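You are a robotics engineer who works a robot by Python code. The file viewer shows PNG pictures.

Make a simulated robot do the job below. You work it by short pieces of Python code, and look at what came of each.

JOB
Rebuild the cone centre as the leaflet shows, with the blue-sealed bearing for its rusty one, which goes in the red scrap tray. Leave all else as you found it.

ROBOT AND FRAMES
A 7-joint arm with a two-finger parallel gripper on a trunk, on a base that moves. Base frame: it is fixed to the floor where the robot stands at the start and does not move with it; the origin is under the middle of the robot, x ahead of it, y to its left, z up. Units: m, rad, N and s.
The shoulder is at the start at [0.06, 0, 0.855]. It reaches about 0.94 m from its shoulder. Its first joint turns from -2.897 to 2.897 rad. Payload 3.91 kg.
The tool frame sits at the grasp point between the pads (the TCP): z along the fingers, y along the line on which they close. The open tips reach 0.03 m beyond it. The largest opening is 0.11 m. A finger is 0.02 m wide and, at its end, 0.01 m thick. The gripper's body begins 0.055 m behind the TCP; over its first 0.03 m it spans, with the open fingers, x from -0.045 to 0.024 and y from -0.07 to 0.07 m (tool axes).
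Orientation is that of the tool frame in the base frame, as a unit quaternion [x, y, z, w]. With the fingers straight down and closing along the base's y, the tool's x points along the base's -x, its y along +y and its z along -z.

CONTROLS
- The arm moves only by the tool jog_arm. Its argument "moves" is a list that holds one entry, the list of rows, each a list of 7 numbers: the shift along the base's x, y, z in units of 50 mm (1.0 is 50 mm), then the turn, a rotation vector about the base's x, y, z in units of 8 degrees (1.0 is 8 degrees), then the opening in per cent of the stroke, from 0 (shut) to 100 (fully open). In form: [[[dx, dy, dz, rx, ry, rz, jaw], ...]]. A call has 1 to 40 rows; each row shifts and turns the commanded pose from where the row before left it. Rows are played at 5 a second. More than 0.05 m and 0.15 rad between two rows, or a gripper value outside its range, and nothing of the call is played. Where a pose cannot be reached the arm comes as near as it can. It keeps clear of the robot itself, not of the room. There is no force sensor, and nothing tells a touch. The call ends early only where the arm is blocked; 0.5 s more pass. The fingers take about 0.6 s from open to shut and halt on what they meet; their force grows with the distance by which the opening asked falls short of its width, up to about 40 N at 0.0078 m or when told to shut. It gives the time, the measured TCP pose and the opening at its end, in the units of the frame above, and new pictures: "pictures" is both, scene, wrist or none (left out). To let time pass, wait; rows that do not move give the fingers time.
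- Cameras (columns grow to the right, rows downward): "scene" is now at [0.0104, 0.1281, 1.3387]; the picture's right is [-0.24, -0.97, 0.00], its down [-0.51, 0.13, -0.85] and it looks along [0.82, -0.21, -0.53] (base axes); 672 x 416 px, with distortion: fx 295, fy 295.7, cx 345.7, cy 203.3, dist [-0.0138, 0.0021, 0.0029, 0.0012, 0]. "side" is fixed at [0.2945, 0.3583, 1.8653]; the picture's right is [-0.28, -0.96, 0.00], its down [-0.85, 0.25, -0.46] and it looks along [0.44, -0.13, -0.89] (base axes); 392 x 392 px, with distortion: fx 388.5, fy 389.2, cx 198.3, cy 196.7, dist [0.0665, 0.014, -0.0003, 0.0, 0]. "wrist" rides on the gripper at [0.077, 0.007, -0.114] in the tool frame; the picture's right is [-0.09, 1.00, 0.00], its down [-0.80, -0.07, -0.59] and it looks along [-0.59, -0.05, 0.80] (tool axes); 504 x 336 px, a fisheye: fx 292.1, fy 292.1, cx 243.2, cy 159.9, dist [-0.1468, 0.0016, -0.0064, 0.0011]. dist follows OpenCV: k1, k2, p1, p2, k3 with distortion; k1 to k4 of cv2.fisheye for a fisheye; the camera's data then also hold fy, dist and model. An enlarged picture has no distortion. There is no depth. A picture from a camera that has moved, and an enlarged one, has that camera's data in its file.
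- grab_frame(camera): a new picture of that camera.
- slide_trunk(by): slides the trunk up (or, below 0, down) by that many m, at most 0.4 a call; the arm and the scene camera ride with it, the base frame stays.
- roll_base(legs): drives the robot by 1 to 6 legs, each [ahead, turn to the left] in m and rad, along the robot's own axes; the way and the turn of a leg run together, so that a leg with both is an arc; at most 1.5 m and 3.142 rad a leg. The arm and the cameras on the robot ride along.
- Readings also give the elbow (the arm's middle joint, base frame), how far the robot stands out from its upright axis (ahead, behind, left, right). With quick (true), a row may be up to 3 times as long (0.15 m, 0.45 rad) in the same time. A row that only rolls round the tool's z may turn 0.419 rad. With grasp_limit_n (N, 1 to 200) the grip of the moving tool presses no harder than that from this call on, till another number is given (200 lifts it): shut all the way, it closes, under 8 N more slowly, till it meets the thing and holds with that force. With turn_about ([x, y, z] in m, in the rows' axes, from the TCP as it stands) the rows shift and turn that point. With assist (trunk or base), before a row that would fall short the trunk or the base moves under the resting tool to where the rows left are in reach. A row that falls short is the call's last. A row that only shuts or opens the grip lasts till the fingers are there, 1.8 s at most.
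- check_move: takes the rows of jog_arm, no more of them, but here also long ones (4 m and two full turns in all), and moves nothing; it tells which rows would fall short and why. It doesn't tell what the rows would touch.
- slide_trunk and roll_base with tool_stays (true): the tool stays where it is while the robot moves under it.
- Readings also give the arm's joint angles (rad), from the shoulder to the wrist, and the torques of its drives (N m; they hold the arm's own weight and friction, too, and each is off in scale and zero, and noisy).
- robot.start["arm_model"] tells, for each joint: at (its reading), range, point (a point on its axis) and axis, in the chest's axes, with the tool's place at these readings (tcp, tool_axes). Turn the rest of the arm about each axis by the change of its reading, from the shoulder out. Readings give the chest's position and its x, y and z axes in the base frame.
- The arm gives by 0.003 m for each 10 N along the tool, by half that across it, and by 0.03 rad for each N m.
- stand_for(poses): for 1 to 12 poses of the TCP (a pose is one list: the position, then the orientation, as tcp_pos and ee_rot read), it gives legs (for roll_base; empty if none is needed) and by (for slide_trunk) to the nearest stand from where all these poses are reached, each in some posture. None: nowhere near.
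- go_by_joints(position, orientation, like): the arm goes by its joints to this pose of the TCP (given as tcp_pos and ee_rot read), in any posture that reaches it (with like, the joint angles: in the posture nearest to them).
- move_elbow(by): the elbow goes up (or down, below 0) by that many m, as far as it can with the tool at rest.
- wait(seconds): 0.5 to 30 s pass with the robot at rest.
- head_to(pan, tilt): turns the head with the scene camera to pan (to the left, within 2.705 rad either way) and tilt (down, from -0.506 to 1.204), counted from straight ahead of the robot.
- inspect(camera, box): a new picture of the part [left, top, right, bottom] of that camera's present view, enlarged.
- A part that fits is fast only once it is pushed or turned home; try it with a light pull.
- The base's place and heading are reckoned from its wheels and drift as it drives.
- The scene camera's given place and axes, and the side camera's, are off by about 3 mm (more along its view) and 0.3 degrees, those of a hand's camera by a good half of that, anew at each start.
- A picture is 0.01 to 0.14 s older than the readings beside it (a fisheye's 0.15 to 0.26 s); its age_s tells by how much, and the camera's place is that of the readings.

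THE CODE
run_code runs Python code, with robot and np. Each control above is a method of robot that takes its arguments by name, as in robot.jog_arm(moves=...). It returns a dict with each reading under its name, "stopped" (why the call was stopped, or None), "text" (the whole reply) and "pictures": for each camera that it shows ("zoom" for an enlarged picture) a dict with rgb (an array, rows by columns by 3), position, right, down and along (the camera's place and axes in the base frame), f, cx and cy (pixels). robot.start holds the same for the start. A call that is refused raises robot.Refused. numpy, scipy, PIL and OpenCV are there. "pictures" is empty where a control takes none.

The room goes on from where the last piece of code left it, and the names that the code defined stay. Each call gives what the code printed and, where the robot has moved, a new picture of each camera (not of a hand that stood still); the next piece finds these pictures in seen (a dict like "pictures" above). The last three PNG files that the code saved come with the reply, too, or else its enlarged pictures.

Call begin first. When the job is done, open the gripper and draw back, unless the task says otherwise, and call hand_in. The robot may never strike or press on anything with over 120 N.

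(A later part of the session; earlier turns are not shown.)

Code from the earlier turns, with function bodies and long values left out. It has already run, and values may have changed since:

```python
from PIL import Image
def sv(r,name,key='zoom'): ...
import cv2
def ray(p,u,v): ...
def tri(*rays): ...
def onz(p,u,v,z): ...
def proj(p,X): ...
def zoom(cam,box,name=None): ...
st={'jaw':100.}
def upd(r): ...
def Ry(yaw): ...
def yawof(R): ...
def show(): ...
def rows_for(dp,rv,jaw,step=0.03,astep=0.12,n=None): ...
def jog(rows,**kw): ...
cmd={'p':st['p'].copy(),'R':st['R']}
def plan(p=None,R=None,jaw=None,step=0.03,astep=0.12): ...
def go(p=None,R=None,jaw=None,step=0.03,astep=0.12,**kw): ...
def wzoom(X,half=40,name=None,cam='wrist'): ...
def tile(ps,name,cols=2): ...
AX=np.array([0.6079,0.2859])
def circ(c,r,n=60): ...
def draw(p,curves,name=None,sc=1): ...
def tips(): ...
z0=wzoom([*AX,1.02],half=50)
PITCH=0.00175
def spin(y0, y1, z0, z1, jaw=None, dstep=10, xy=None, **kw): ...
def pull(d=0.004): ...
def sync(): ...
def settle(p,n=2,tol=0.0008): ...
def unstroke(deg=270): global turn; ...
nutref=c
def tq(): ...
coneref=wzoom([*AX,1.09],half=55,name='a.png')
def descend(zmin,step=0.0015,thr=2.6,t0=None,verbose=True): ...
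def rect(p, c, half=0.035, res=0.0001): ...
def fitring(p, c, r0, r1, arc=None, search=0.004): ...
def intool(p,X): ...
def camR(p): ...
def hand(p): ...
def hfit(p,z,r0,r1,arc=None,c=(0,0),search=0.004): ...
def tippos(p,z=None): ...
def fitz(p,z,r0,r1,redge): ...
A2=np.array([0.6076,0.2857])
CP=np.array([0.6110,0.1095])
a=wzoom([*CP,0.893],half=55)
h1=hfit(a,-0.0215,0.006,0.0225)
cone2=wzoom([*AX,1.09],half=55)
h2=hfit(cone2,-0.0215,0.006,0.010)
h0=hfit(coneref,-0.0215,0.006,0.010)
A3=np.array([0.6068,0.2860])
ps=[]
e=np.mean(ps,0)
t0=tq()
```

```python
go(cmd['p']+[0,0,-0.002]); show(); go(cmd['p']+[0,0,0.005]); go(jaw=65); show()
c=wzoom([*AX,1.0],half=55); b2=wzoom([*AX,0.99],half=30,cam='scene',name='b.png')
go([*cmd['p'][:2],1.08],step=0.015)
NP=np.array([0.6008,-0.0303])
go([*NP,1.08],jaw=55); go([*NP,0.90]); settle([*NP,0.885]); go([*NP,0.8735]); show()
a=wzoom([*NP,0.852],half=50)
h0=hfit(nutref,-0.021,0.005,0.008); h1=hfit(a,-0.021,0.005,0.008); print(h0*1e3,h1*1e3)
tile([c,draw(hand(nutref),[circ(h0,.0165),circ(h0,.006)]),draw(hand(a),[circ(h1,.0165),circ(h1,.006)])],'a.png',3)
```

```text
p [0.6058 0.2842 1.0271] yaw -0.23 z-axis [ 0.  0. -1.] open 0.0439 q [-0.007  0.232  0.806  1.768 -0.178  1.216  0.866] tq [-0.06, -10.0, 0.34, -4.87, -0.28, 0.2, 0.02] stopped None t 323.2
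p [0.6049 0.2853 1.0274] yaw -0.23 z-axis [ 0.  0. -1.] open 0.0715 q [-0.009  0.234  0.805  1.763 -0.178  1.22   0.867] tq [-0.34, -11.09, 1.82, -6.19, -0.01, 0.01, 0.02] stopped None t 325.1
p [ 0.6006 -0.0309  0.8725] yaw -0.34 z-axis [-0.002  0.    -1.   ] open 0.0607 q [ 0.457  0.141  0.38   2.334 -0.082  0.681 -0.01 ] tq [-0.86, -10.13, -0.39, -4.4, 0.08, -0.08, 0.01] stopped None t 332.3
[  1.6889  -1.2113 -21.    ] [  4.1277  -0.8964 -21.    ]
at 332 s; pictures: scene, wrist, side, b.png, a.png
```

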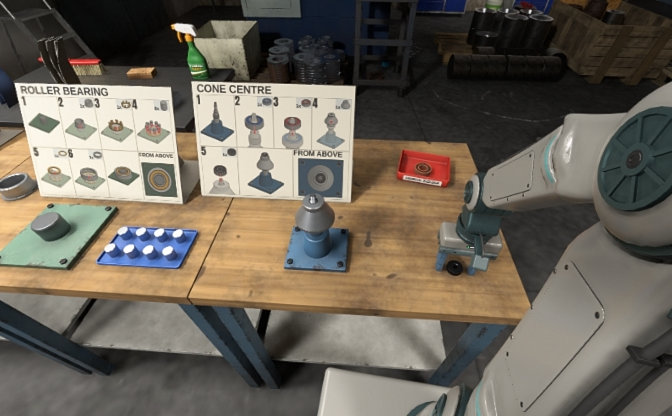

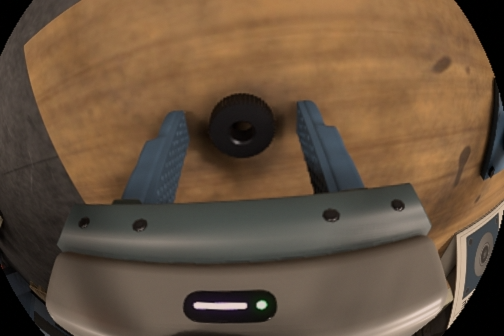

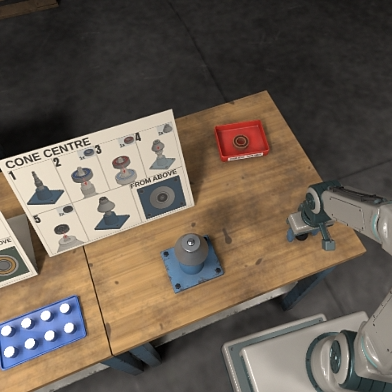

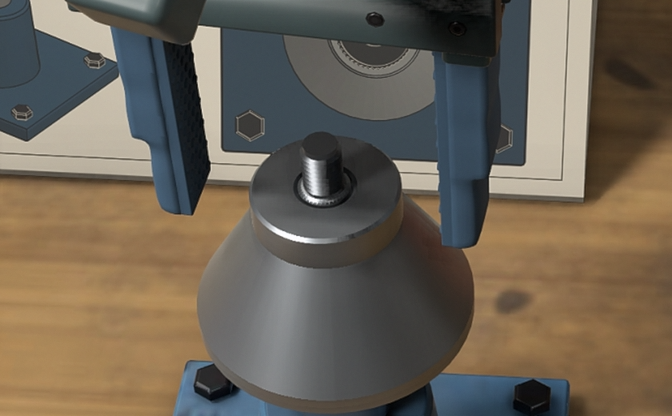

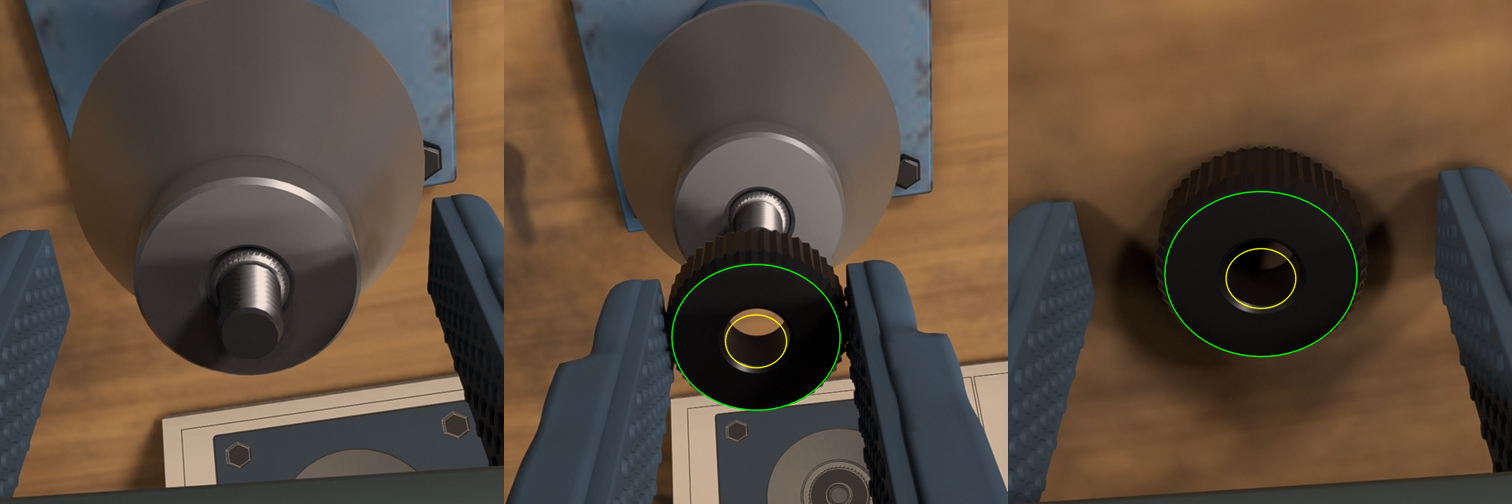

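```python
go(cmd['p']+[0.0022,0,0.0005]); go(jaw=0); show(); zn=st['p'][2]
go([*cmd['p'][:2],0.91],step=0.01); go([*NP,1.085]); go([*AX,1.085]); upd(robot.wait(seconds=0.5)); show()
nut2=wzoom([*AX,1.045],half=45)
def bright(p,g=0.5):
    q=dict(p); q['rgb']=(255*(p['rgb']/255.)**g).astype(np.uint8); return q
h0=hfit(bright(nutref),-0.022,0.005,0.019); h1=hfit(bright(nut2),0.852-zn,0.005,0.019); print(h0*1e3,h1*1e3)
tile([draw(hand(bright(nutref)),[circ(h0,.0165),circ(h0,.0072)],sc=1.5),draw(hand(bright(nut2)),[circ(h1,.0165),circ(h1,.0072)],sc=1.5)],'a.png')
```

```text
p [ 0.6027 -0.0309  0.8733] yaw -0.34 z-axis [-0.002  0.    -1.   ] open 0.0351 q [ 0.456  0.147  0.379  2.325 -0.084  0.684 -0.01 ] tq [-0.71, -10.34, 0.47, -4.2, -0.02, -0.04, 0.08] stopped None t 333.6
p [0.6066 0.2843 1.0847] yaw -0.34 z-axis [-0.002  0.002 -1.   ] open 0.0351 q [ 0.03   0.204  0.845  1.637 -0.154  1.37   0.841] tq [-0.28, -10.82, 1.44, -6.34, 0.03, -0.09, -0.01] stopped None t 339.8
[  1.0312  -1.0127 -22.    ] [  0.4167  -1.0025 -21.3   ]
at 340 s; pictures: scene, wrist, side, a.png
```

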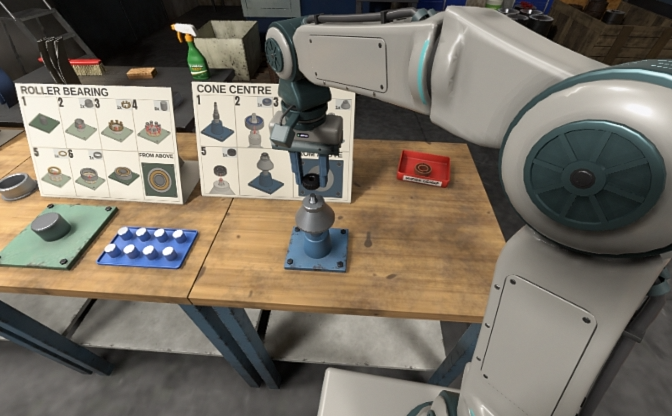

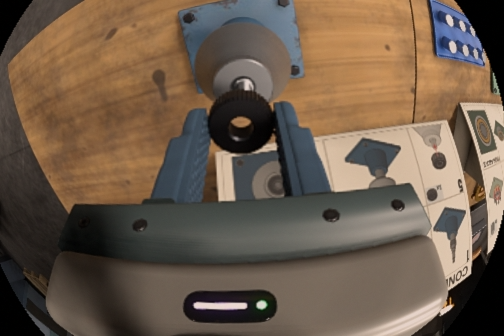

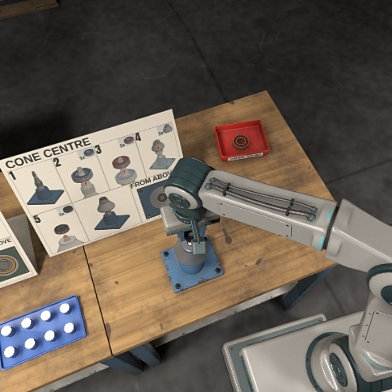

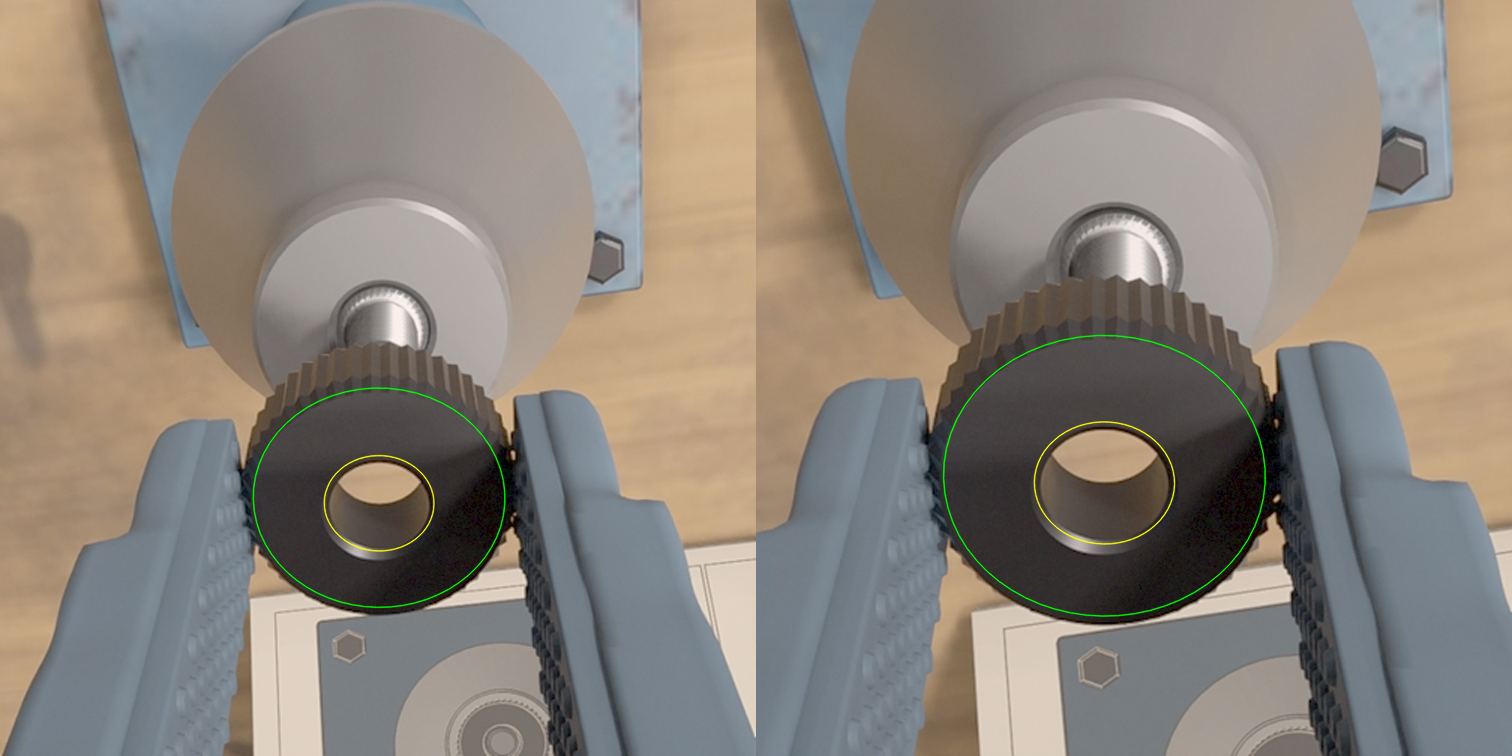

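```python
spin(0,180,1.085,1.085,dstep=15); go([*AX,1.068],step=0.006)
ps=[]
for z in (1.065,1.062,1.060):
    go([*AX,z]); ps.append(st['p']-cmd['p'])
e=np.mean(ps,0); print('mean err',e); cmd['p']=cmd['p']+e; go([*AX,1.060]); upd(robot.wait(seconds=0.5)); show()
c=wzoom([*AX,1.02],half=45)
hc=hfit(c,1.0065-1.060,0.019,0.0235,arc=(110,250),c=(0.001,-0.001)); print('cone top',hc*1e3)
hc0=hfit(nutref,1.0065-1.084,0.019,0.0235,arc=(90,270),c=(0.001,-0.001)); print('ref',hc0*1e3,nutref['tcp'])
draw(hand(bright(c)),[circ(hc,.022),circ([.00125,-.001,-.0213],.0165)],'a.png',sc=1.5)
b2=wzoom([*AX,1.02],half=25,cam='scene',name='b.png')
```

```text
mean err [ 0.0007 -0.0013 -0.0007]
p [0.6066 0.2852 1.0587] yaw 179.43 z-axis [ 0.006 -0.002 -1.   ] open 0.0351 q [ 0.374  0.511  1.48   1.695 -0.52   1.419 -1.951] tq [-0.29, -10.96, 5.8, -5.71, 0.0, -0.02, 0.02] stopped None t 346.4
cone top [ -0.1829  -0.7203 -53.5   ]
ref [ -1.2092   0.15   -77.5   ] [0.6084 0.2861 1.0829]
at 346 s; pictures: scene, wrist, side, a.png, b.png
```

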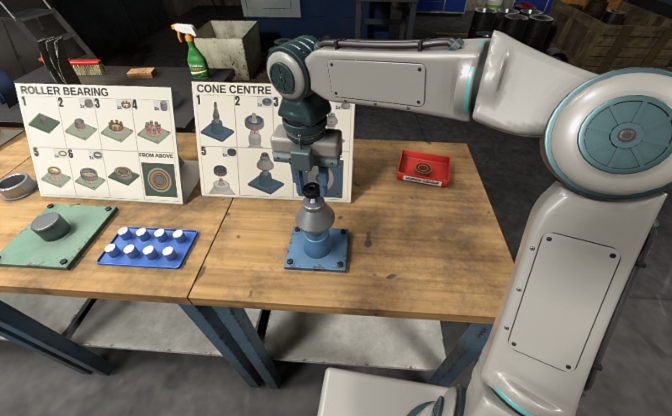

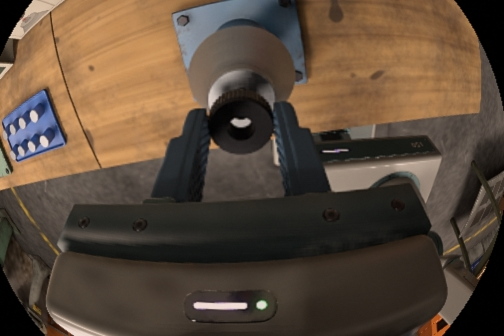

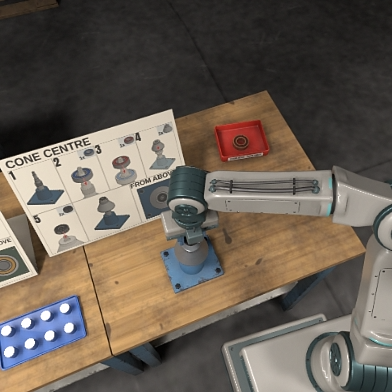

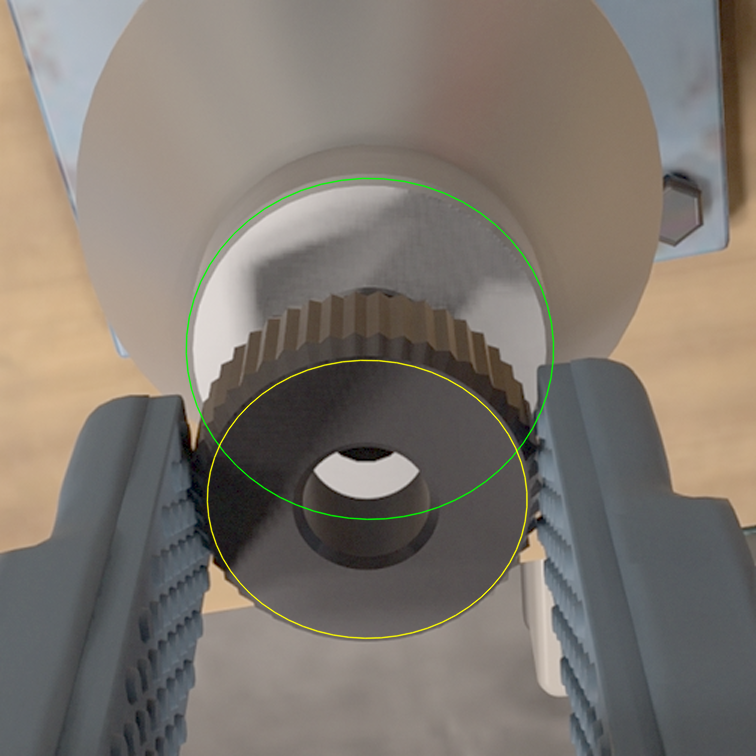

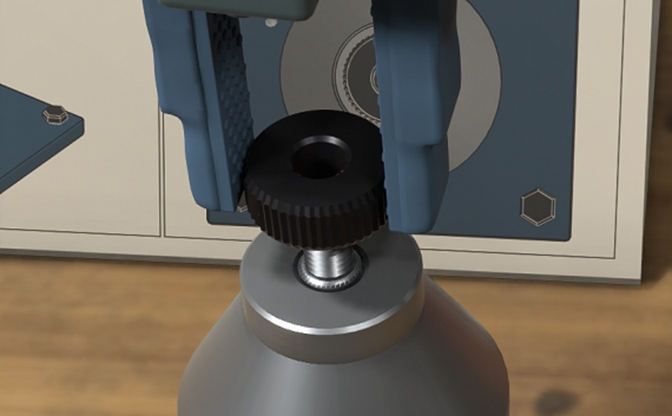

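```python
print(descend(1.042,step=0.0015,thr=3.0)); show()
c=wzoom([*AX,1.02],half=45); Image.fromarray(bright(c)['rgb']).save('a.png')
b2=wzoom([*AX,1.01],half=25,cam='scene',name='b.png')
```

```text
1.0585 [0.6074 0.2856 1.0584] lag -0.1 [-0.1   0.37 -0.41  0.07 -0.02 -0.11  0.  ]
1.0570 [0.6065 0.2868 1.0574] lag 0.4 [-0.19  0.2  -0.18  0.25 -0.09 -0.06  0.02]
1.0555 [0.6065 0.2869 1.0572] lag 1.7 [-0.63  0.64 -0.04 -0.03 -0.15 -0.07  0.09]
1.0540 [0.6081 0.2848 1.0533] lag -0.7 [ 0.19  0.48 -0.23  0.3  -0.04 -0.07 -0.02]
1.0525 [0.6075 0.2841 1.0521] lag -0.4 [-0.17  0.13  0.01  0.23  0.06 -0.07 -0.05]
1.0510 [0.6088 0.2862 1.051 ] lag 0.0 [-0.34  0.43 -0.52  0.   -0.07 -0.17 -0.01]
1.0495 [0.6071 0.2864 1.0484] lag -1.1 [-0.06  0.02 -0.18  0.29 -0.04 -0.1   0.  ]
1.0480 [0.6068 0.286  1.0474] lag -0.6 [-0.7  -0.5   0.64 -0.55 -0.07 -0.11  0.03]
1.0465 [0.6068 0.2861 1.0474] lag 0.9 [-1.43  0.29  0.42  0.15  0.15 -0.47  0.04]
1.0450 [0.6068 0.286  1.0474] lag 2.4 [-0.11  0.19 -1.99  1.15 -0.07 -0.04 -0.1 ]
1.0435 [0.6068 0.286  1.0474] lag 3.9 [-0.78  1.82 -1.63  2.43  0.09 -0.13  0.02]
True
p [0.6068 0.286  1.0474] yaw 179.31 z-axis [ 0.006 -0.002 -1.   ] open 0.0351 q [ 0.37   0.536  1.484  1.723 -0.546  1.396 -1.927] tq [-1.07, -9.14, 4.17, -3.28, 0.09, -0.15, 0.04] stopped None t 351.6
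at 352 s; pictures: scene, wrist, side, a.png, b.png
```

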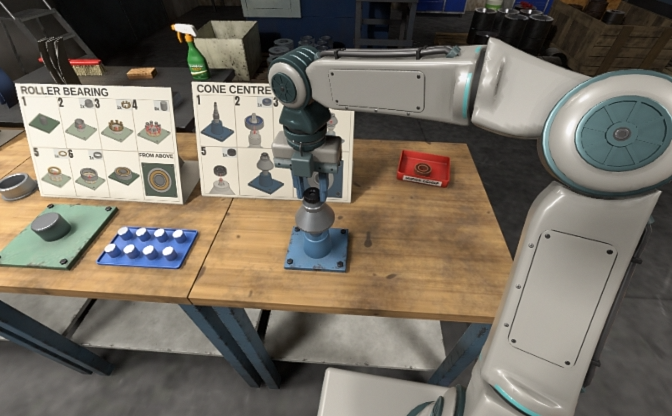

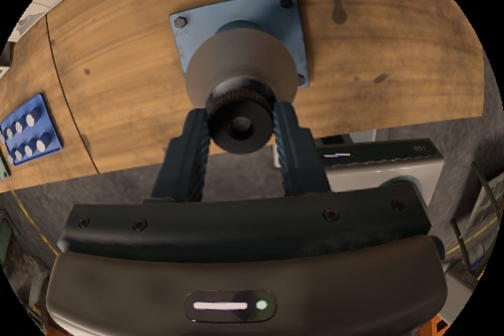

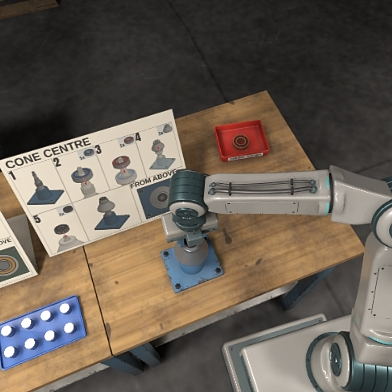

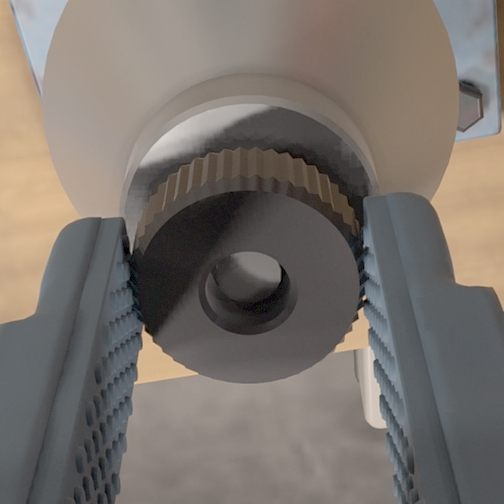

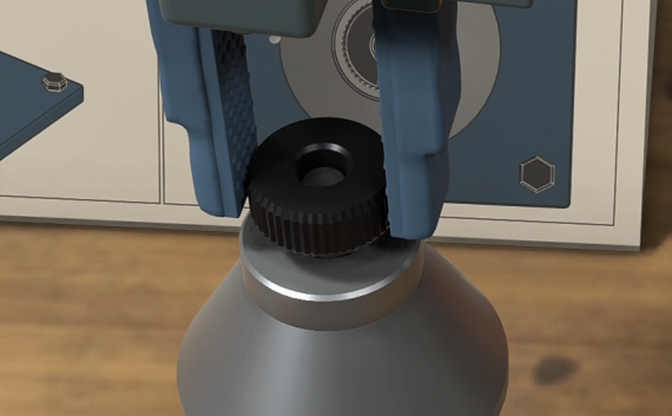

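```python
z=cmd['p'][2]+0.0005
for y0,y1 in [(180,135),(135,90),(90,45),(45,0),(0,-45),(-45,-90)]:
    z-=PITCH/8
    spin(y0,y1,0,z,dstep=7.5); show()
    if abs(tq()[6])>0.3: break
go([*AX,z+0.003]); show()
f=pull(0.003); print('free',f)
b2=wzoom([*AX,1.01],half=25,cam='scene',name='b.png')
c=wzoom([*AX,1.02],half=45); Image.fromarray(bright(c)['rgb']).save('a.png')
```

```text
p [0.6071 0.2865 1.0471] yaw 134.82 z-axis [ 0.0037 -0.0015 -1.    ] open 0.0351 q [ 0.302  0.387  1.278  1.721 -0.384  1.323 -1.299] tq [-0.64, -9.05, 3.12, -3.93, 0.22, -0.31, 0.04] stopped None t 353.3
p [0.6068 0.2855 1.0468] yaw 90.00 z-axis [ 0.  0. -1.] open 0.0351 q [ 0.187  0.293  1.073  1.721 -0.267  1.286 -0.627] tq [-0.41, -9.69, 2.03, -4.13, 0.16, 0.31, 0.01] stopped None t 354.8
p [0.6073 0.2852 1.0466] yaw 45.03 z-axis [ 0.0059  0.0068 -1.    ] open 0.0351 q [ 0.068  0.241  0.899  1.724 -0.197  1.264  0.093] tq [-0.3, -9.16, 0.59, -3.33, 0.1, 0.36, 0.06] stopped None t 356.5
p [0.6084 0.2847 1.046 ] yaw 0.11 z-axis [ 0.008 -0.002 -1.   ] open 0.0351 q [-0.049  0.215  0.754  1.723 -0.161  1.26   0.84 ] tq [-1.5, -9.32, 2.08, -4.68, 0.38, 0.22, 0.02] stopped None t 358.0
p [0.6082 0.2842 1.0458] yaw -45.13 z-axis [ 0.0045  0.0003 -1.    ] open 0.0351 q [-0.105  0.206  0.684  1.723 -0.14   1.26   1.609] tq [-2.17, -10.27, 2.44, -4.7, 0.65, -0.1, -0.01] stopped None t 359.5
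p [0.6079 0.2847 1.0447] yaw -90.08 z-axis [ 0.0028 -0.0028 -1.    ] open 0.0351 q [-0.202  0.192  0.565  1.723 -0.112  1.258  2.368] tq [-2.4, -10.67, 2.07, -5.1, 0.62, -0.32, 0.04] stopped None t 361.0
p [0.608  0.2847 1.0447] yaw -90.16 z-axis [ 0.0028 -0.0028 -1.    ] open 0.0351 q [-0.202  0.192  0.565  1.723 -0.112  1.258  2.37 ] tq [-1.84, -13.21, 2.7, -6.94, 0.67, -0.09, 0.0] stopped None t 361.3
  pull: z 1.0447 -> 1.0447 (cmd 1.0487) [ 0.36 -2.63  0.2  -1.82 -0.02  0.1   0.04]
free False
at 362 s; pictures: scene, wrist, side, b.png, a.png
```

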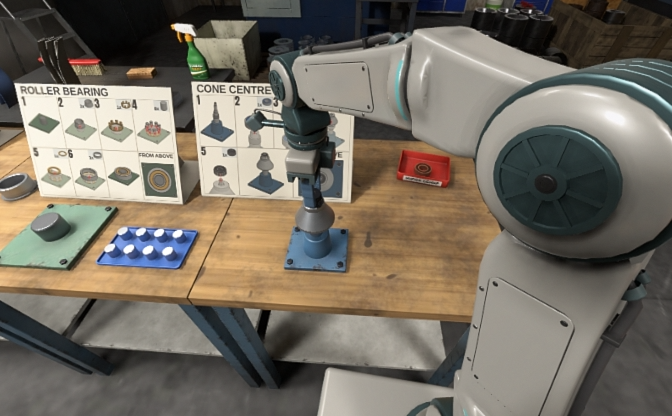

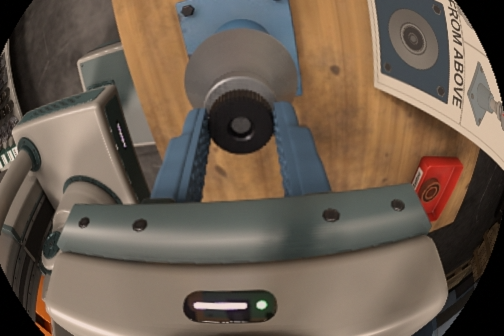

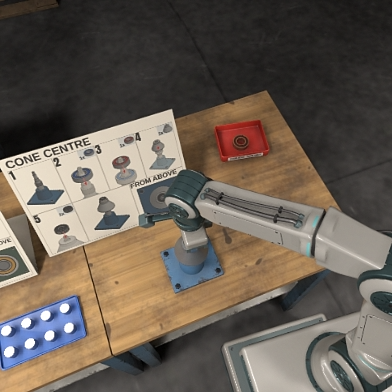

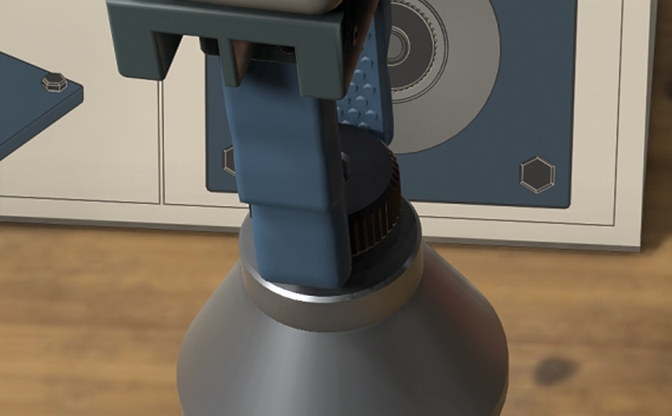

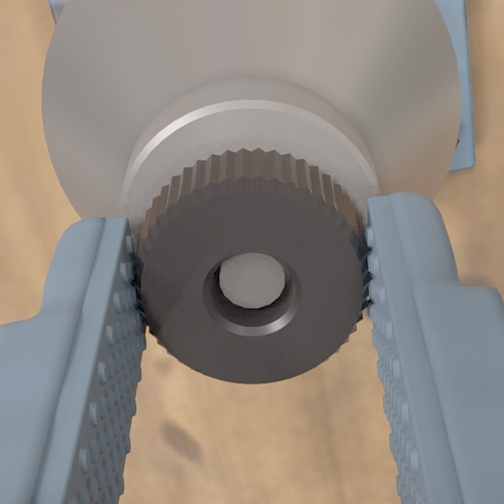

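```python
done=270; cur=-90
def zfor(d): return 1.040+max(0,1500-d)/360*PITCH
def regrip(y=180):
    global cur
    go(jaw=50); z=zfor(done)
    spin(cur,y,z,z,dstep=20); cur=y
    e=st['p']-[*AX,z]; print('  free err',e)
    if np.abs(e).max()>0.0013:
        cmd['p']=cmd['p']+0.7*e; go([*AX,z])
    go(jaw=0); print('  grip',st['o'],st['p'])
def screw(deg,chunk=45,lim=0.22):
    global done,cur
    for i in range(int(deg/chunk)):
        done+=chunk; spin(cur,cur-chunk,0,zfor(done),dstep=min(7.5,chunk/2)); cur-=chunk
        print(done,st['p'],'yaw err %.1f'%((yawof(st['R'])-cur+180)%360-180),tq())
        if abs(tq()[6])>lim: return True
    return False
for i in range(3):
    regrip()
    if screw(270): break
b2=wzoom([*AX,1.01],half=25,cam='scene',name='b.png')
c=wzoom([*AX,1.02],half=45); Image.fromarray(bright(c)['rgb']).save('a.png')
```

```text
free err [-0.0001 -0.001  -0.0003]
  grip 0.035 [0.6089 0.2849 1.0455]
315 [0.6088 0.2848 1.0453] yaw err -0.3 [ -0.73 -10.7    3.68  -5.02   0.25   0.2   -0.01]
360 [0.6087 0.2848 1.0451] yaw err -0.3 [  0.04 -12.59   3.28  -7.74   0.03  -0.27  -0.05]
405 [0.6081 0.2848 1.0451] yaw err -0.1 [ -1.19 -12.26   2.65  -8.04   0.22  -0.18   0.09]
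450 [0.6081 0.2849 1.0449] yaw err -0.3 [ -0.76 -13.42   1.9   -7.91   0.13  -0.14   0.  ]
495 [0.6081 0.2851 1.0447] yaw err -0.5 [ -1.26 -13.8    2.36  -7.4    0.38   0.25  -0.07]
540 [0.6085 0.2855 1.0457] yaw err -0.2 [ -1.39 -16.08   2.    -7.81   0.41   0.18   0.04]
  free err [-0.001  -0.0014  0.0019]
  grip 0.0352 [0.6098 0.2858 1.0442]
585 [0.6097 0.2853 1.044 ] yaw err -0.3 [ -2.02 -10.79   4.99  -5.46   0.74  -0.35  -0.03]
630 [0.6071 0.286  1.0448] yaw err -0.3 [ -1.73 -10.98   3.76  -7.42   0.34  -0.35   0.03]
675 [0.6066 0.2862 1.0446] yaw err -0.3 [ -1.22 -12.24   2.81  -6.66   0.21  -0.6    0.06]
720 [0.607  0.2855 1.0434] yaw err -0.1 [ -1.54 -11.65   2.2   -6.92   0.17  -0.9    0.04]
765 [0.6071 0.2859 1.0431] yaw err 0.1 [ -0.87 -13.05   1.31  -7.39   0.05  -0.45   0.03]
810 [0.6078 0.2854 1.0436] yaw err 0.0 [ -0.56 -14.46   1.49  -7.72   0.15  -0.24  -0.11]
  free err [0.0002 0.0008 0.0002]
  grip 0.0351 [0.608  0.2855 1.0442]
855 [0.608  0.2854 1.044 ] yaw err 0.1 [ -1.52 -10.59   4.05  -6.24   0.26  -0.53   0.01]
900 [0.608  0.2854 1.0438] yaw err -0.0 [ -1.77 -11.55   3.84  -7.     0.44  -0.56   0.03]
945 [0.6074 0.2859 1.0429] yaw err 0.0 [ -2.11 -12.1    3.31  -7.77   0.32  -0.53  -0.01]
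990 [0.6074 0.2859 1.0427] yaw err -0.2 [ -1.45 -11.85   1.87  -7.8    0.05  -0.79   0.01]
1035 [0.6074 0.2859 1.0425] yaw err -0.2 [ -0.91 -13.05   1.44  -7.87   0.1   -0.92   0.01]
1080 [0.6079 0.2845 1.0429] yaw err -0.3 [ -0.87 -14.64   0.85  -8.06   0.1   -0.46  -0.04]
at 408 s; pictures: scene, wrist, side, b.png, a.png
```

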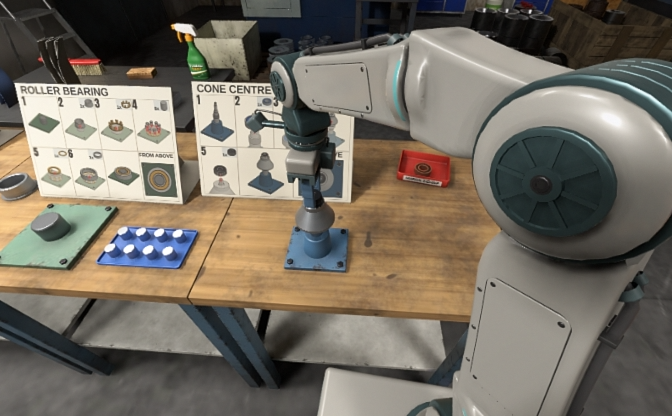

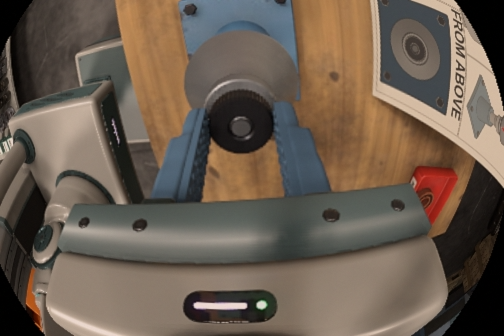

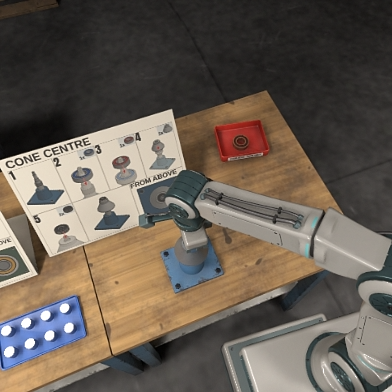

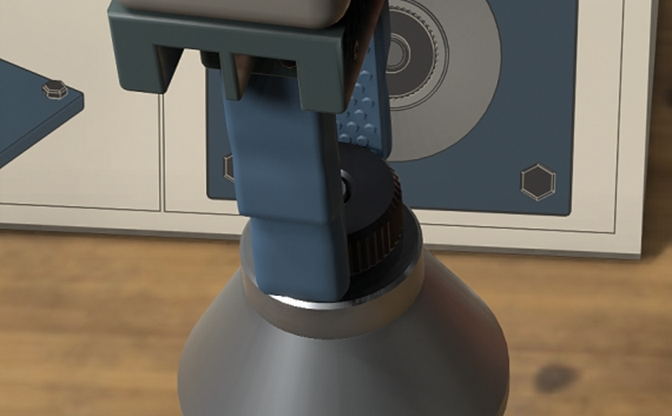

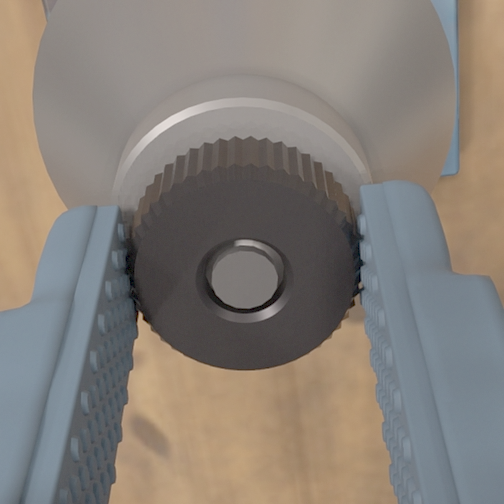

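```python
for i in range(3):
    regrip()
    if screw(270,chunk=15,lim=0.2): break
show()
b2=wzoom([*AX,1.01],half=25,cam='scene',name='b.png')
c=wzoom([*AX,1.02],half=45); Image.fromarray(bright(c)['rgb']).save('a.png')
```

```text
free err [-0.0005  0.0004  0.0036]
  grip 0.035 [0.6086 0.2856 1.042 ]
1095 [0.6087 0.2856 1.042 ] yaw err -0.3 [ -1.07 -11.26   5.31  -7.1    0.28  -0.39   0.02]
1110 [0.6087 0.2856 1.0419] yaw err -0.0 [ -0.31 -10.64   4.5   -6.64   0.03  -0.23  -0.02]
1125 [0.6086 0.2856 1.0418] yaw err -0.2 [ -1.14 -11.51   4.92  -7.64   0.21  -0.37   0.04]
1140 [0.6087 0.2856 1.0418] yaw err -0.1 [ -1.18 -11.21   3.95  -7.91   0.02  -0.95   0.01]
1155 [0.6087 0.2856 1.0417] yaw err -0.0 [ -1.02 -11.74   3.27  -7.7    0.05  -1.03   0.01]
1170 [0.6087 0.2856 1.0416] yaw err -0.0 [ -1.65 -12.63   3.67  -7.97   0.18  -0.71  -0.06]
1185 [0.6086 0.2856 1.0416] yaw err 0.0 [ -1.72 -12.81   3.35  -7.73   0.29  -0.47   0.02]
1200 [0.6087 0.2855 1.0415] yaw err 0.0 [ -1.27 -13.21   3.23  -7.77   0.19  -0.81   0.03]
1215 [0.6077 0.2862 1.0407] yaw err -0.2 [ -0.83 -13.07   2.29  -8.06   0.2   -0.12   0.06]
1230 [0.6076 0.2862 1.0407] yaw err -0.1 [ -1.81 -12.94   3.11  -7.97   0.29  -0.54   0.  ]
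1245 [0.6077 0.2862 1.0406] yaw err -0.2 [ -1.2  -14.07   2.64  -8.3    0.34  -0.74  -0.01]
1260 [0.6077 0.2862 1.0405] yaw err -0.1 [ -1.89 -14.08   2.69  -8.25   0.5   -0.59  -0.01]
1275 [0.6076 0.2862 1.0405] yaw err -0.1 [ -1.95 -14.06   2.9   -7.61   0.52  -0.29   0.06]
1290 [0.6076 0.2862 1.0404] yaw err -0.0 [ -1.65 -14.37   2.47  -8.51   0.37  -0.65   0.06]
1305 [0.6076 0.2862 1.0403] yaw err -0.2 [ -1.37 -15.36   2.48  -9.16   0.36  -0.65   0.04]
1320 [0.6076 0.2862 1.0402] yaw err -0.2 [ -1.04 -15.56   2.13  -8.84   0.35  -0.73   0.02]
1335 [0.6076 0.2862 1.0402] yaw err 0.1 [ -1.02 -14.66   1.62  -9.42   0.12  -0.95   0.02]
1350 [0.6088 0.2858 1.0406] yaw err -0.2 [ -0.74 -15.49   1.11  -8.45   0.05  -0.24  -0.03]
  free err [ 0.0012 -0.0005  0.0005]
  grip 0.035 [0.6088 0.2848 1.042 ]
1365 [0.6088 0.2846 1.0419] yaw err -0.2 [ -0.52 -10.65   5.24  -6.67   0.14  -0.74   0.03]
1380 [0.6087 0.2845 1.0419] yaw err -0.1 [ -1.61 -10.8    4.77  -6.55   0.22  -0.6   -0.01]
1395 [0.6086 0.2844 1.0418] yaw err -0.0 [ -1.52 -11.37   3.84  -6.98   0.18  -0.46   0.01]
1410 [0.6085 0.2843 1.0417] yaw err -0.0 [ -1.5  -11.37   3.65  -6.8    0.28  -0.49   0.02]
1425 [0.6083 0.2843 1.0417] yaw err 0.1 [ -0.66 -12.16   3.43  -7.64   0.25  -0.64   0.2 ]
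1440 [0.6075 0.2866 1.0406] yaw err 0.2 [ -0.92 -12.04   2.79  -7.31   0.42  -0.3    0.3 ]
p [0.6075 0.2866 1.0406] yaw 90.24 z-axis [ 0.     -0.0057 -1.    ] open 0.035 q [ 0.117  0.271  0.977  1.73  -0.237  1.271 -0.663] tq [-0.92, -12.04, 2.79, -7.31, 0.42, -0.3, 0.3] stopped None t 436.3
at 436 s; pictures: scene, wrist, side, b.png, a.png
```

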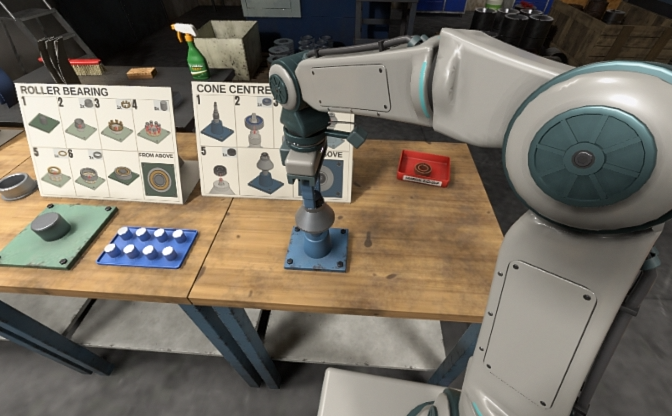

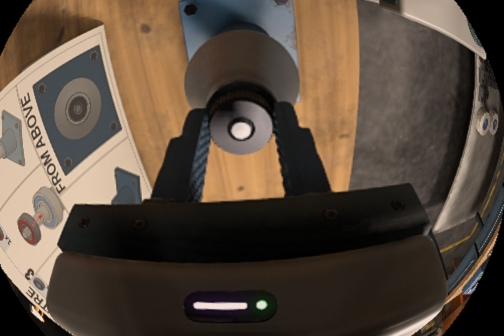

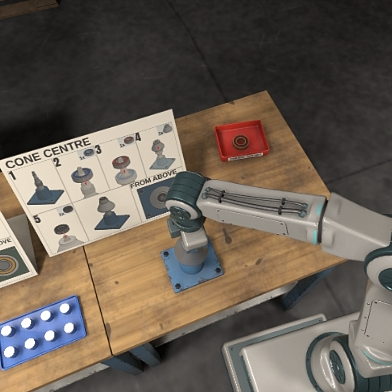

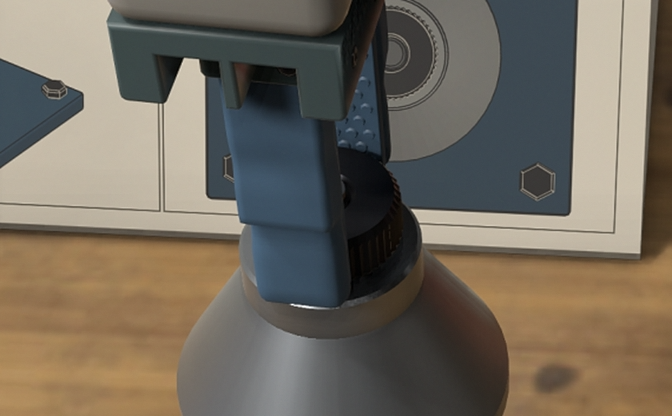

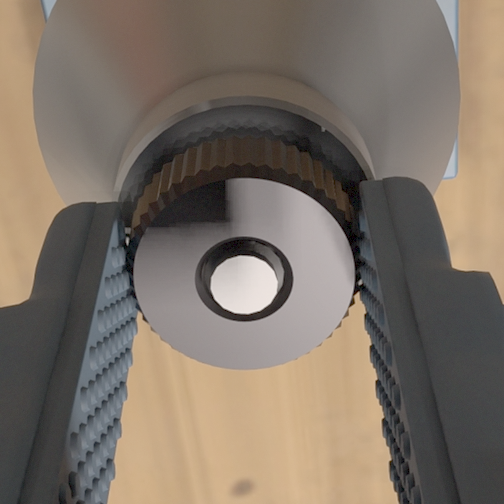

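```python
screw(32,chunk=4,lim=0.55); show()
c=wzoom([*AX,1.02],half=45); Image.fromarray(bright(c)['rgb']).save('a.png')
```

```text
1444 [0.6076 0.2866 1.0406] yaw err 0.8 [ -0.55 -12.28   2.45  -7.86   0.16  -0.27   0.29]
1448 [0.6077 0.2869 1.0408] yaw err 1.0 [ -0.05 -14.03   2.42  -8.9    0.09  -0.23   0.43]
1452 [0.6088 0.286  1.0405] yaw err 0.8 [ -0.4  -13.99   2.43  -8.48   0.07  -0.49   0.31]
1456 [0.609  0.2862 1.0409] yaw err 0.6 [  0.61 -11.84   1.27  -7.76  -0.11  -0.01   0.41]
1460 [0.6082 0.287  1.0421] yaw err 1.2 [  0.05 -12.62   1.54  -7.61   0.11  -0.29   0.44]
1464 [0.6081 0.2869 1.0423] yaw err 1.0 [  0.   -11.95   1.22  -7.42   0.1    0.37   0.41]
1468 [0.608  0.2867 1.0426] yaw err 0.7 [ -0.9  -13.06   2.51  -6.92   0.48   0.09   0.27]
1472 [0.6084 0.2857 1.0425] yaw err 0.8 [ -0.03 -12.83   1.56  -7.31  -0.03   0.02   0.28]
p [0.6084 0.2857 1.0425] yaw 58.82 z-axis [ 0.0027 -0.0008 -1.    ] open 0.0352 q [ 0.038  0.239  0.866  1.726 -0.192  1.264 -0.152] tq [-0.03, -12.83, 1.56, -7.31, -0.03, 0.02, 0.28] stopped None t 442.1
at 442 s; pictures: scene, wrist, side, a.png
```

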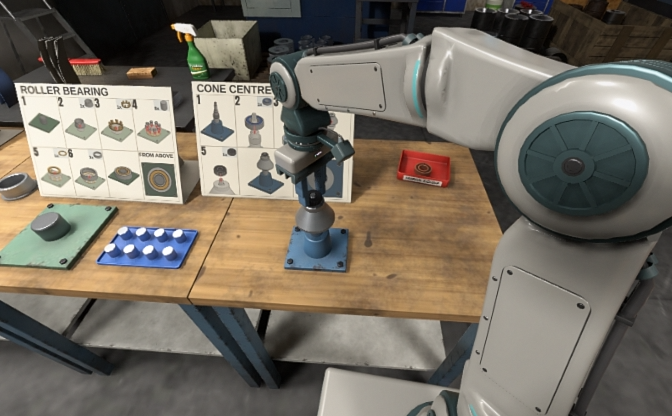

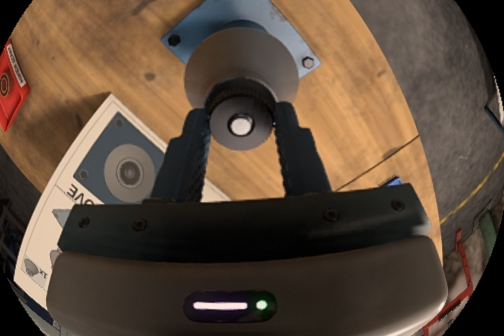

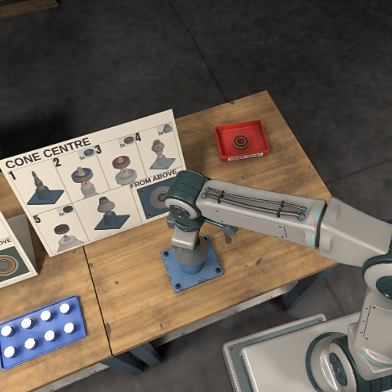

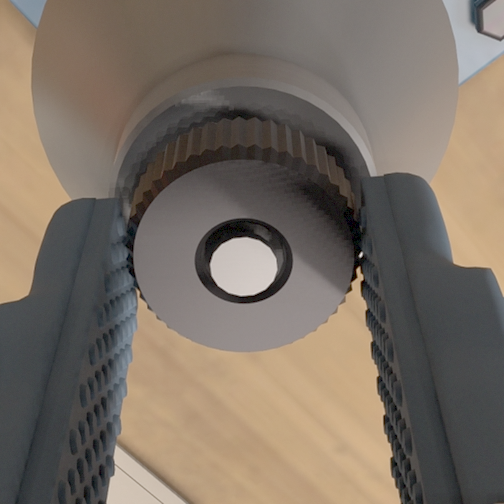

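```python
def knurl(p):
    q=bright(p)
    h=hfit(q,1.0198-p['tcp'][2],0.0045,0.0085,c=(0.001,-0.001),search=0.003)
    return q,h
go(jaw=55); spin(cur,-90,0,1.040,dstep=20); cur=-90
e=st['p']-[*AX,1.040]; print(e); cmd['p']=cmd['p']+0.8*e; go([*AX,1.040]); upd(robot.wait(seconds=0.5)); show()
n0=wzoom([*AX,1.02],half=50)
spin(cur,-60,0,1.0395,dstep=15); cur=-60
go(jaw=0); show()
for i in range(6):
    spin(cur,cur-3,0,1.0392,dstep=1.5); cur-=3; print(cur,st['p'],'yaw err %.1f'%(yawof(st['R'])-cur),tq())
go(jaw=55); spin(cur,-90,0,1.040,dstep=10); cur=-90; upd(robot.wait(seconds=0.5)); show()
n1=wzoom([*AX,1.02],half=50)
def crop(p): 
    u,v=proj(p,np.array([*AX,1.018]))[0].astype(int); return cv2.resize(bright(p)['rgb'][v-150:v+130,u-140:u+140],None,fx=2,fy=2,interpolation=cv2.INTER_CUBIC)
tile([crop(z0),crop(n0),crop(n1)],'a.png',3)
```

```text
[ 0.0018 -0.0018  0.0021]
p [0.607  0.2871 1.0414] yaw -89.84 z-axis [ 0.0042 -0.0014 -1.    ] open 0.0601 q [-0.255  0.192  0.511  1.73  -0.101  1.244  2.36 ] tq [-0.2, -12.52, 0.79, -5.96, 0.01, -0.04, -0.01] stopped None t 446.4
p [0.6054 0.2882 1.0403] yaw -59.85 z-axis [ 0.0037  0.0025 -1.    ] open 0.035 q [-0.211  0.194  0.562  1.735 -0.11   1.241  1.847] tq [0.26, -12.23, 0.12, -5.45, -0.09, 0.17, -0.13] stopped None t 447.8
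-63 [0.6055 0.2884 1.0403] yaw err 1.0 [ -0.76 -11.4    0.08  -6.44   0.07  -0.03   0.33]
-66 [0.6072 0.2868 1.0396] yaw err 0.9 [  0.05 -12.39  -0.12  -5.59   0.15   0.14   0.37]
-69 [0.6072 0.2872 1.0396] yaw err 0.9 [  0.03 -11.08   0.42  -6.38   0.13   0.01   0.32]
-72 [0.607  0.2877 1.0398] yaw err 0.8 [ -0.45 -11.78   0.04  -6.53   0.19  -0.01   0.37]
-75 [0.6073 0.2873 1.0398] yaw err 0.8 [ -0.45 -12.71   0.84  -5.44   0.39   0.3    0.35]
-78 [0.6076 0.2883 1.0399] yaw err 1.0 [  0.05 -12.58  -0.27  -5.52   0.19   0.16   0.44]
p [0.6072 0.2878 1.0401] yaw -89.68 z-axis [ 0.     -0.0028 -1.    ] open 0.0612 q [-0.274  0.192  0.492  1.726 -0.099  1.248  2.354] tq [0.08, -12.5, 0.67, -6.28, -0.02, -0.06, -0.04] stopped None t 453.6
at 454 s; pictures: scene, wrist, side, a.png
```

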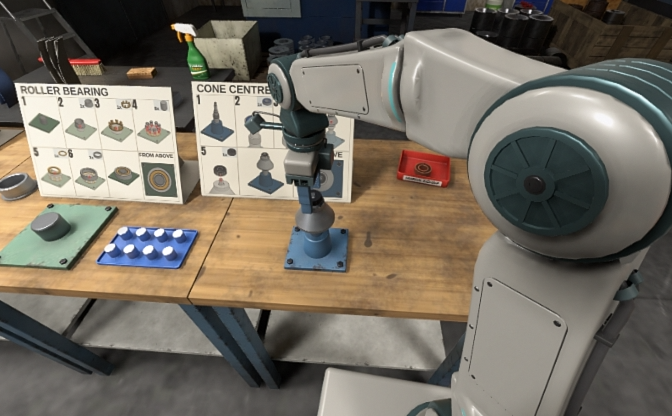

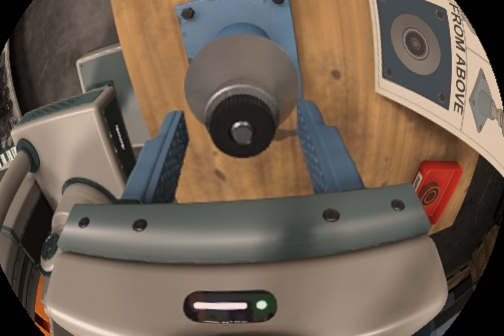

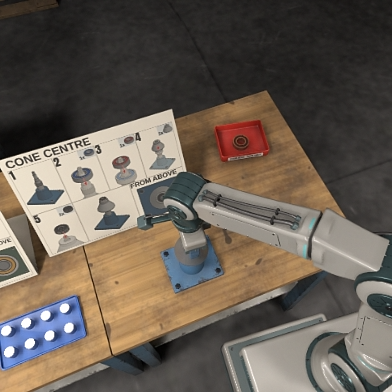

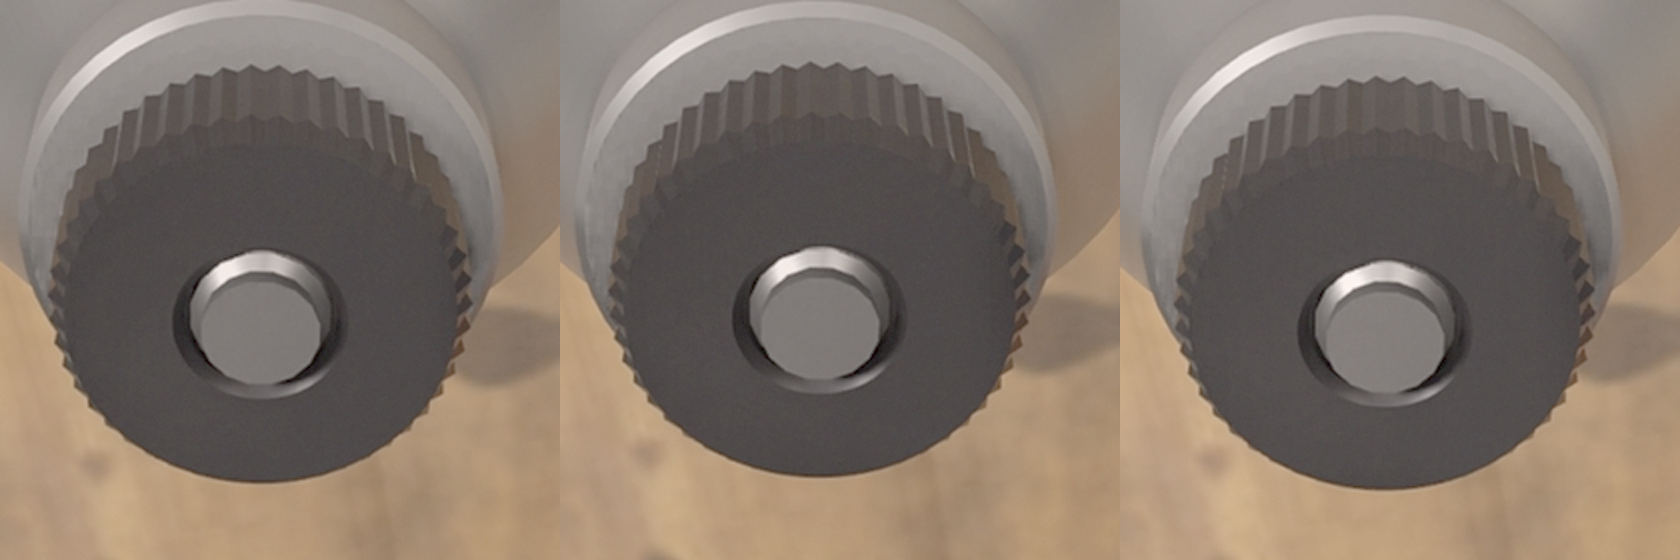

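```python
go([*AX,1.11],step=0.015); spin(cur,0,0,1.12,dstep=15,jaw=100)
go([0.56,-0.20,1.18]); upd(robot.wait(seconds=1)); show()
a=wzoom([*AX,0.95],half=45,cam='scene',name='a.png')
b=zoom('side',[140,100,320,300],'b.png')
c=wzoom([0.94,0.03,0.86],half=30,cam='scene',name='c.png')
```

```text
p [ 0.559  -0.1983  1.1791] yaw 0.11 z-axis [ 0.004 -0.002 -1.   ] open 0.1096 q [ 0.438 -0.084 -0.15   1.625 -0.012  1.599 -0.586] tq [-0.38, -7.85, -0.02, -5.95, 0.02, -0.04, 0.02] stopped None t 461.5
at 461 s; pictures: scene, wrist, side, a.png, b.png, c.png
```

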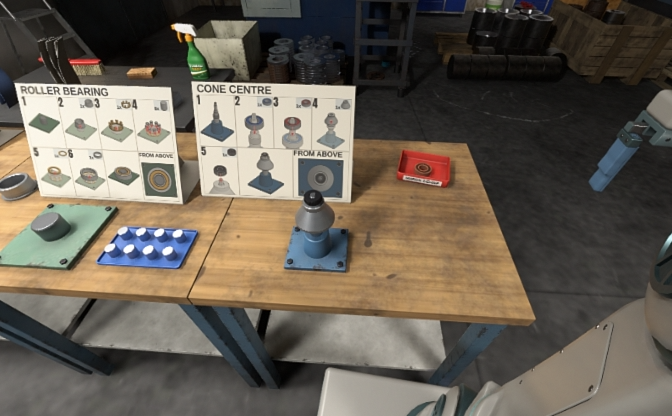

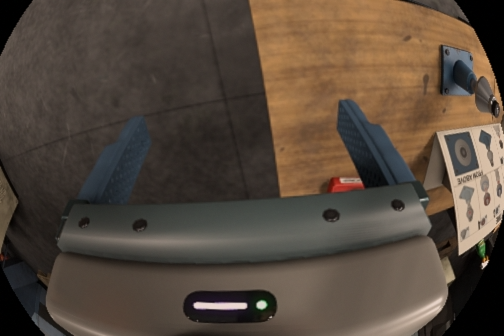

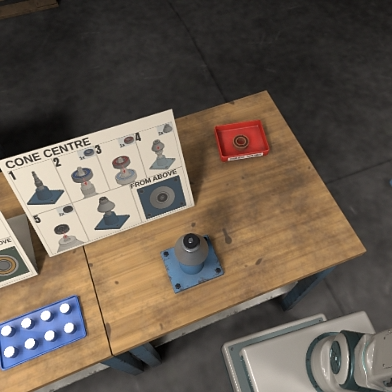

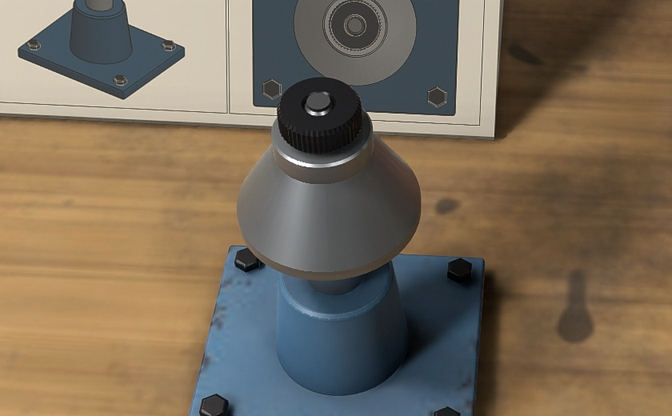

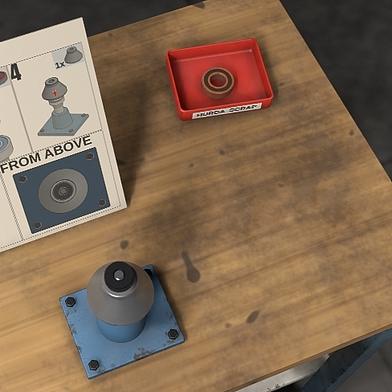

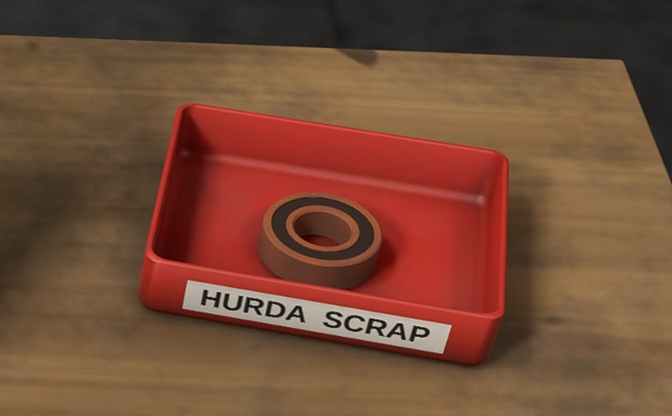

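Request:
hand_in()

```text
Handed in.
```

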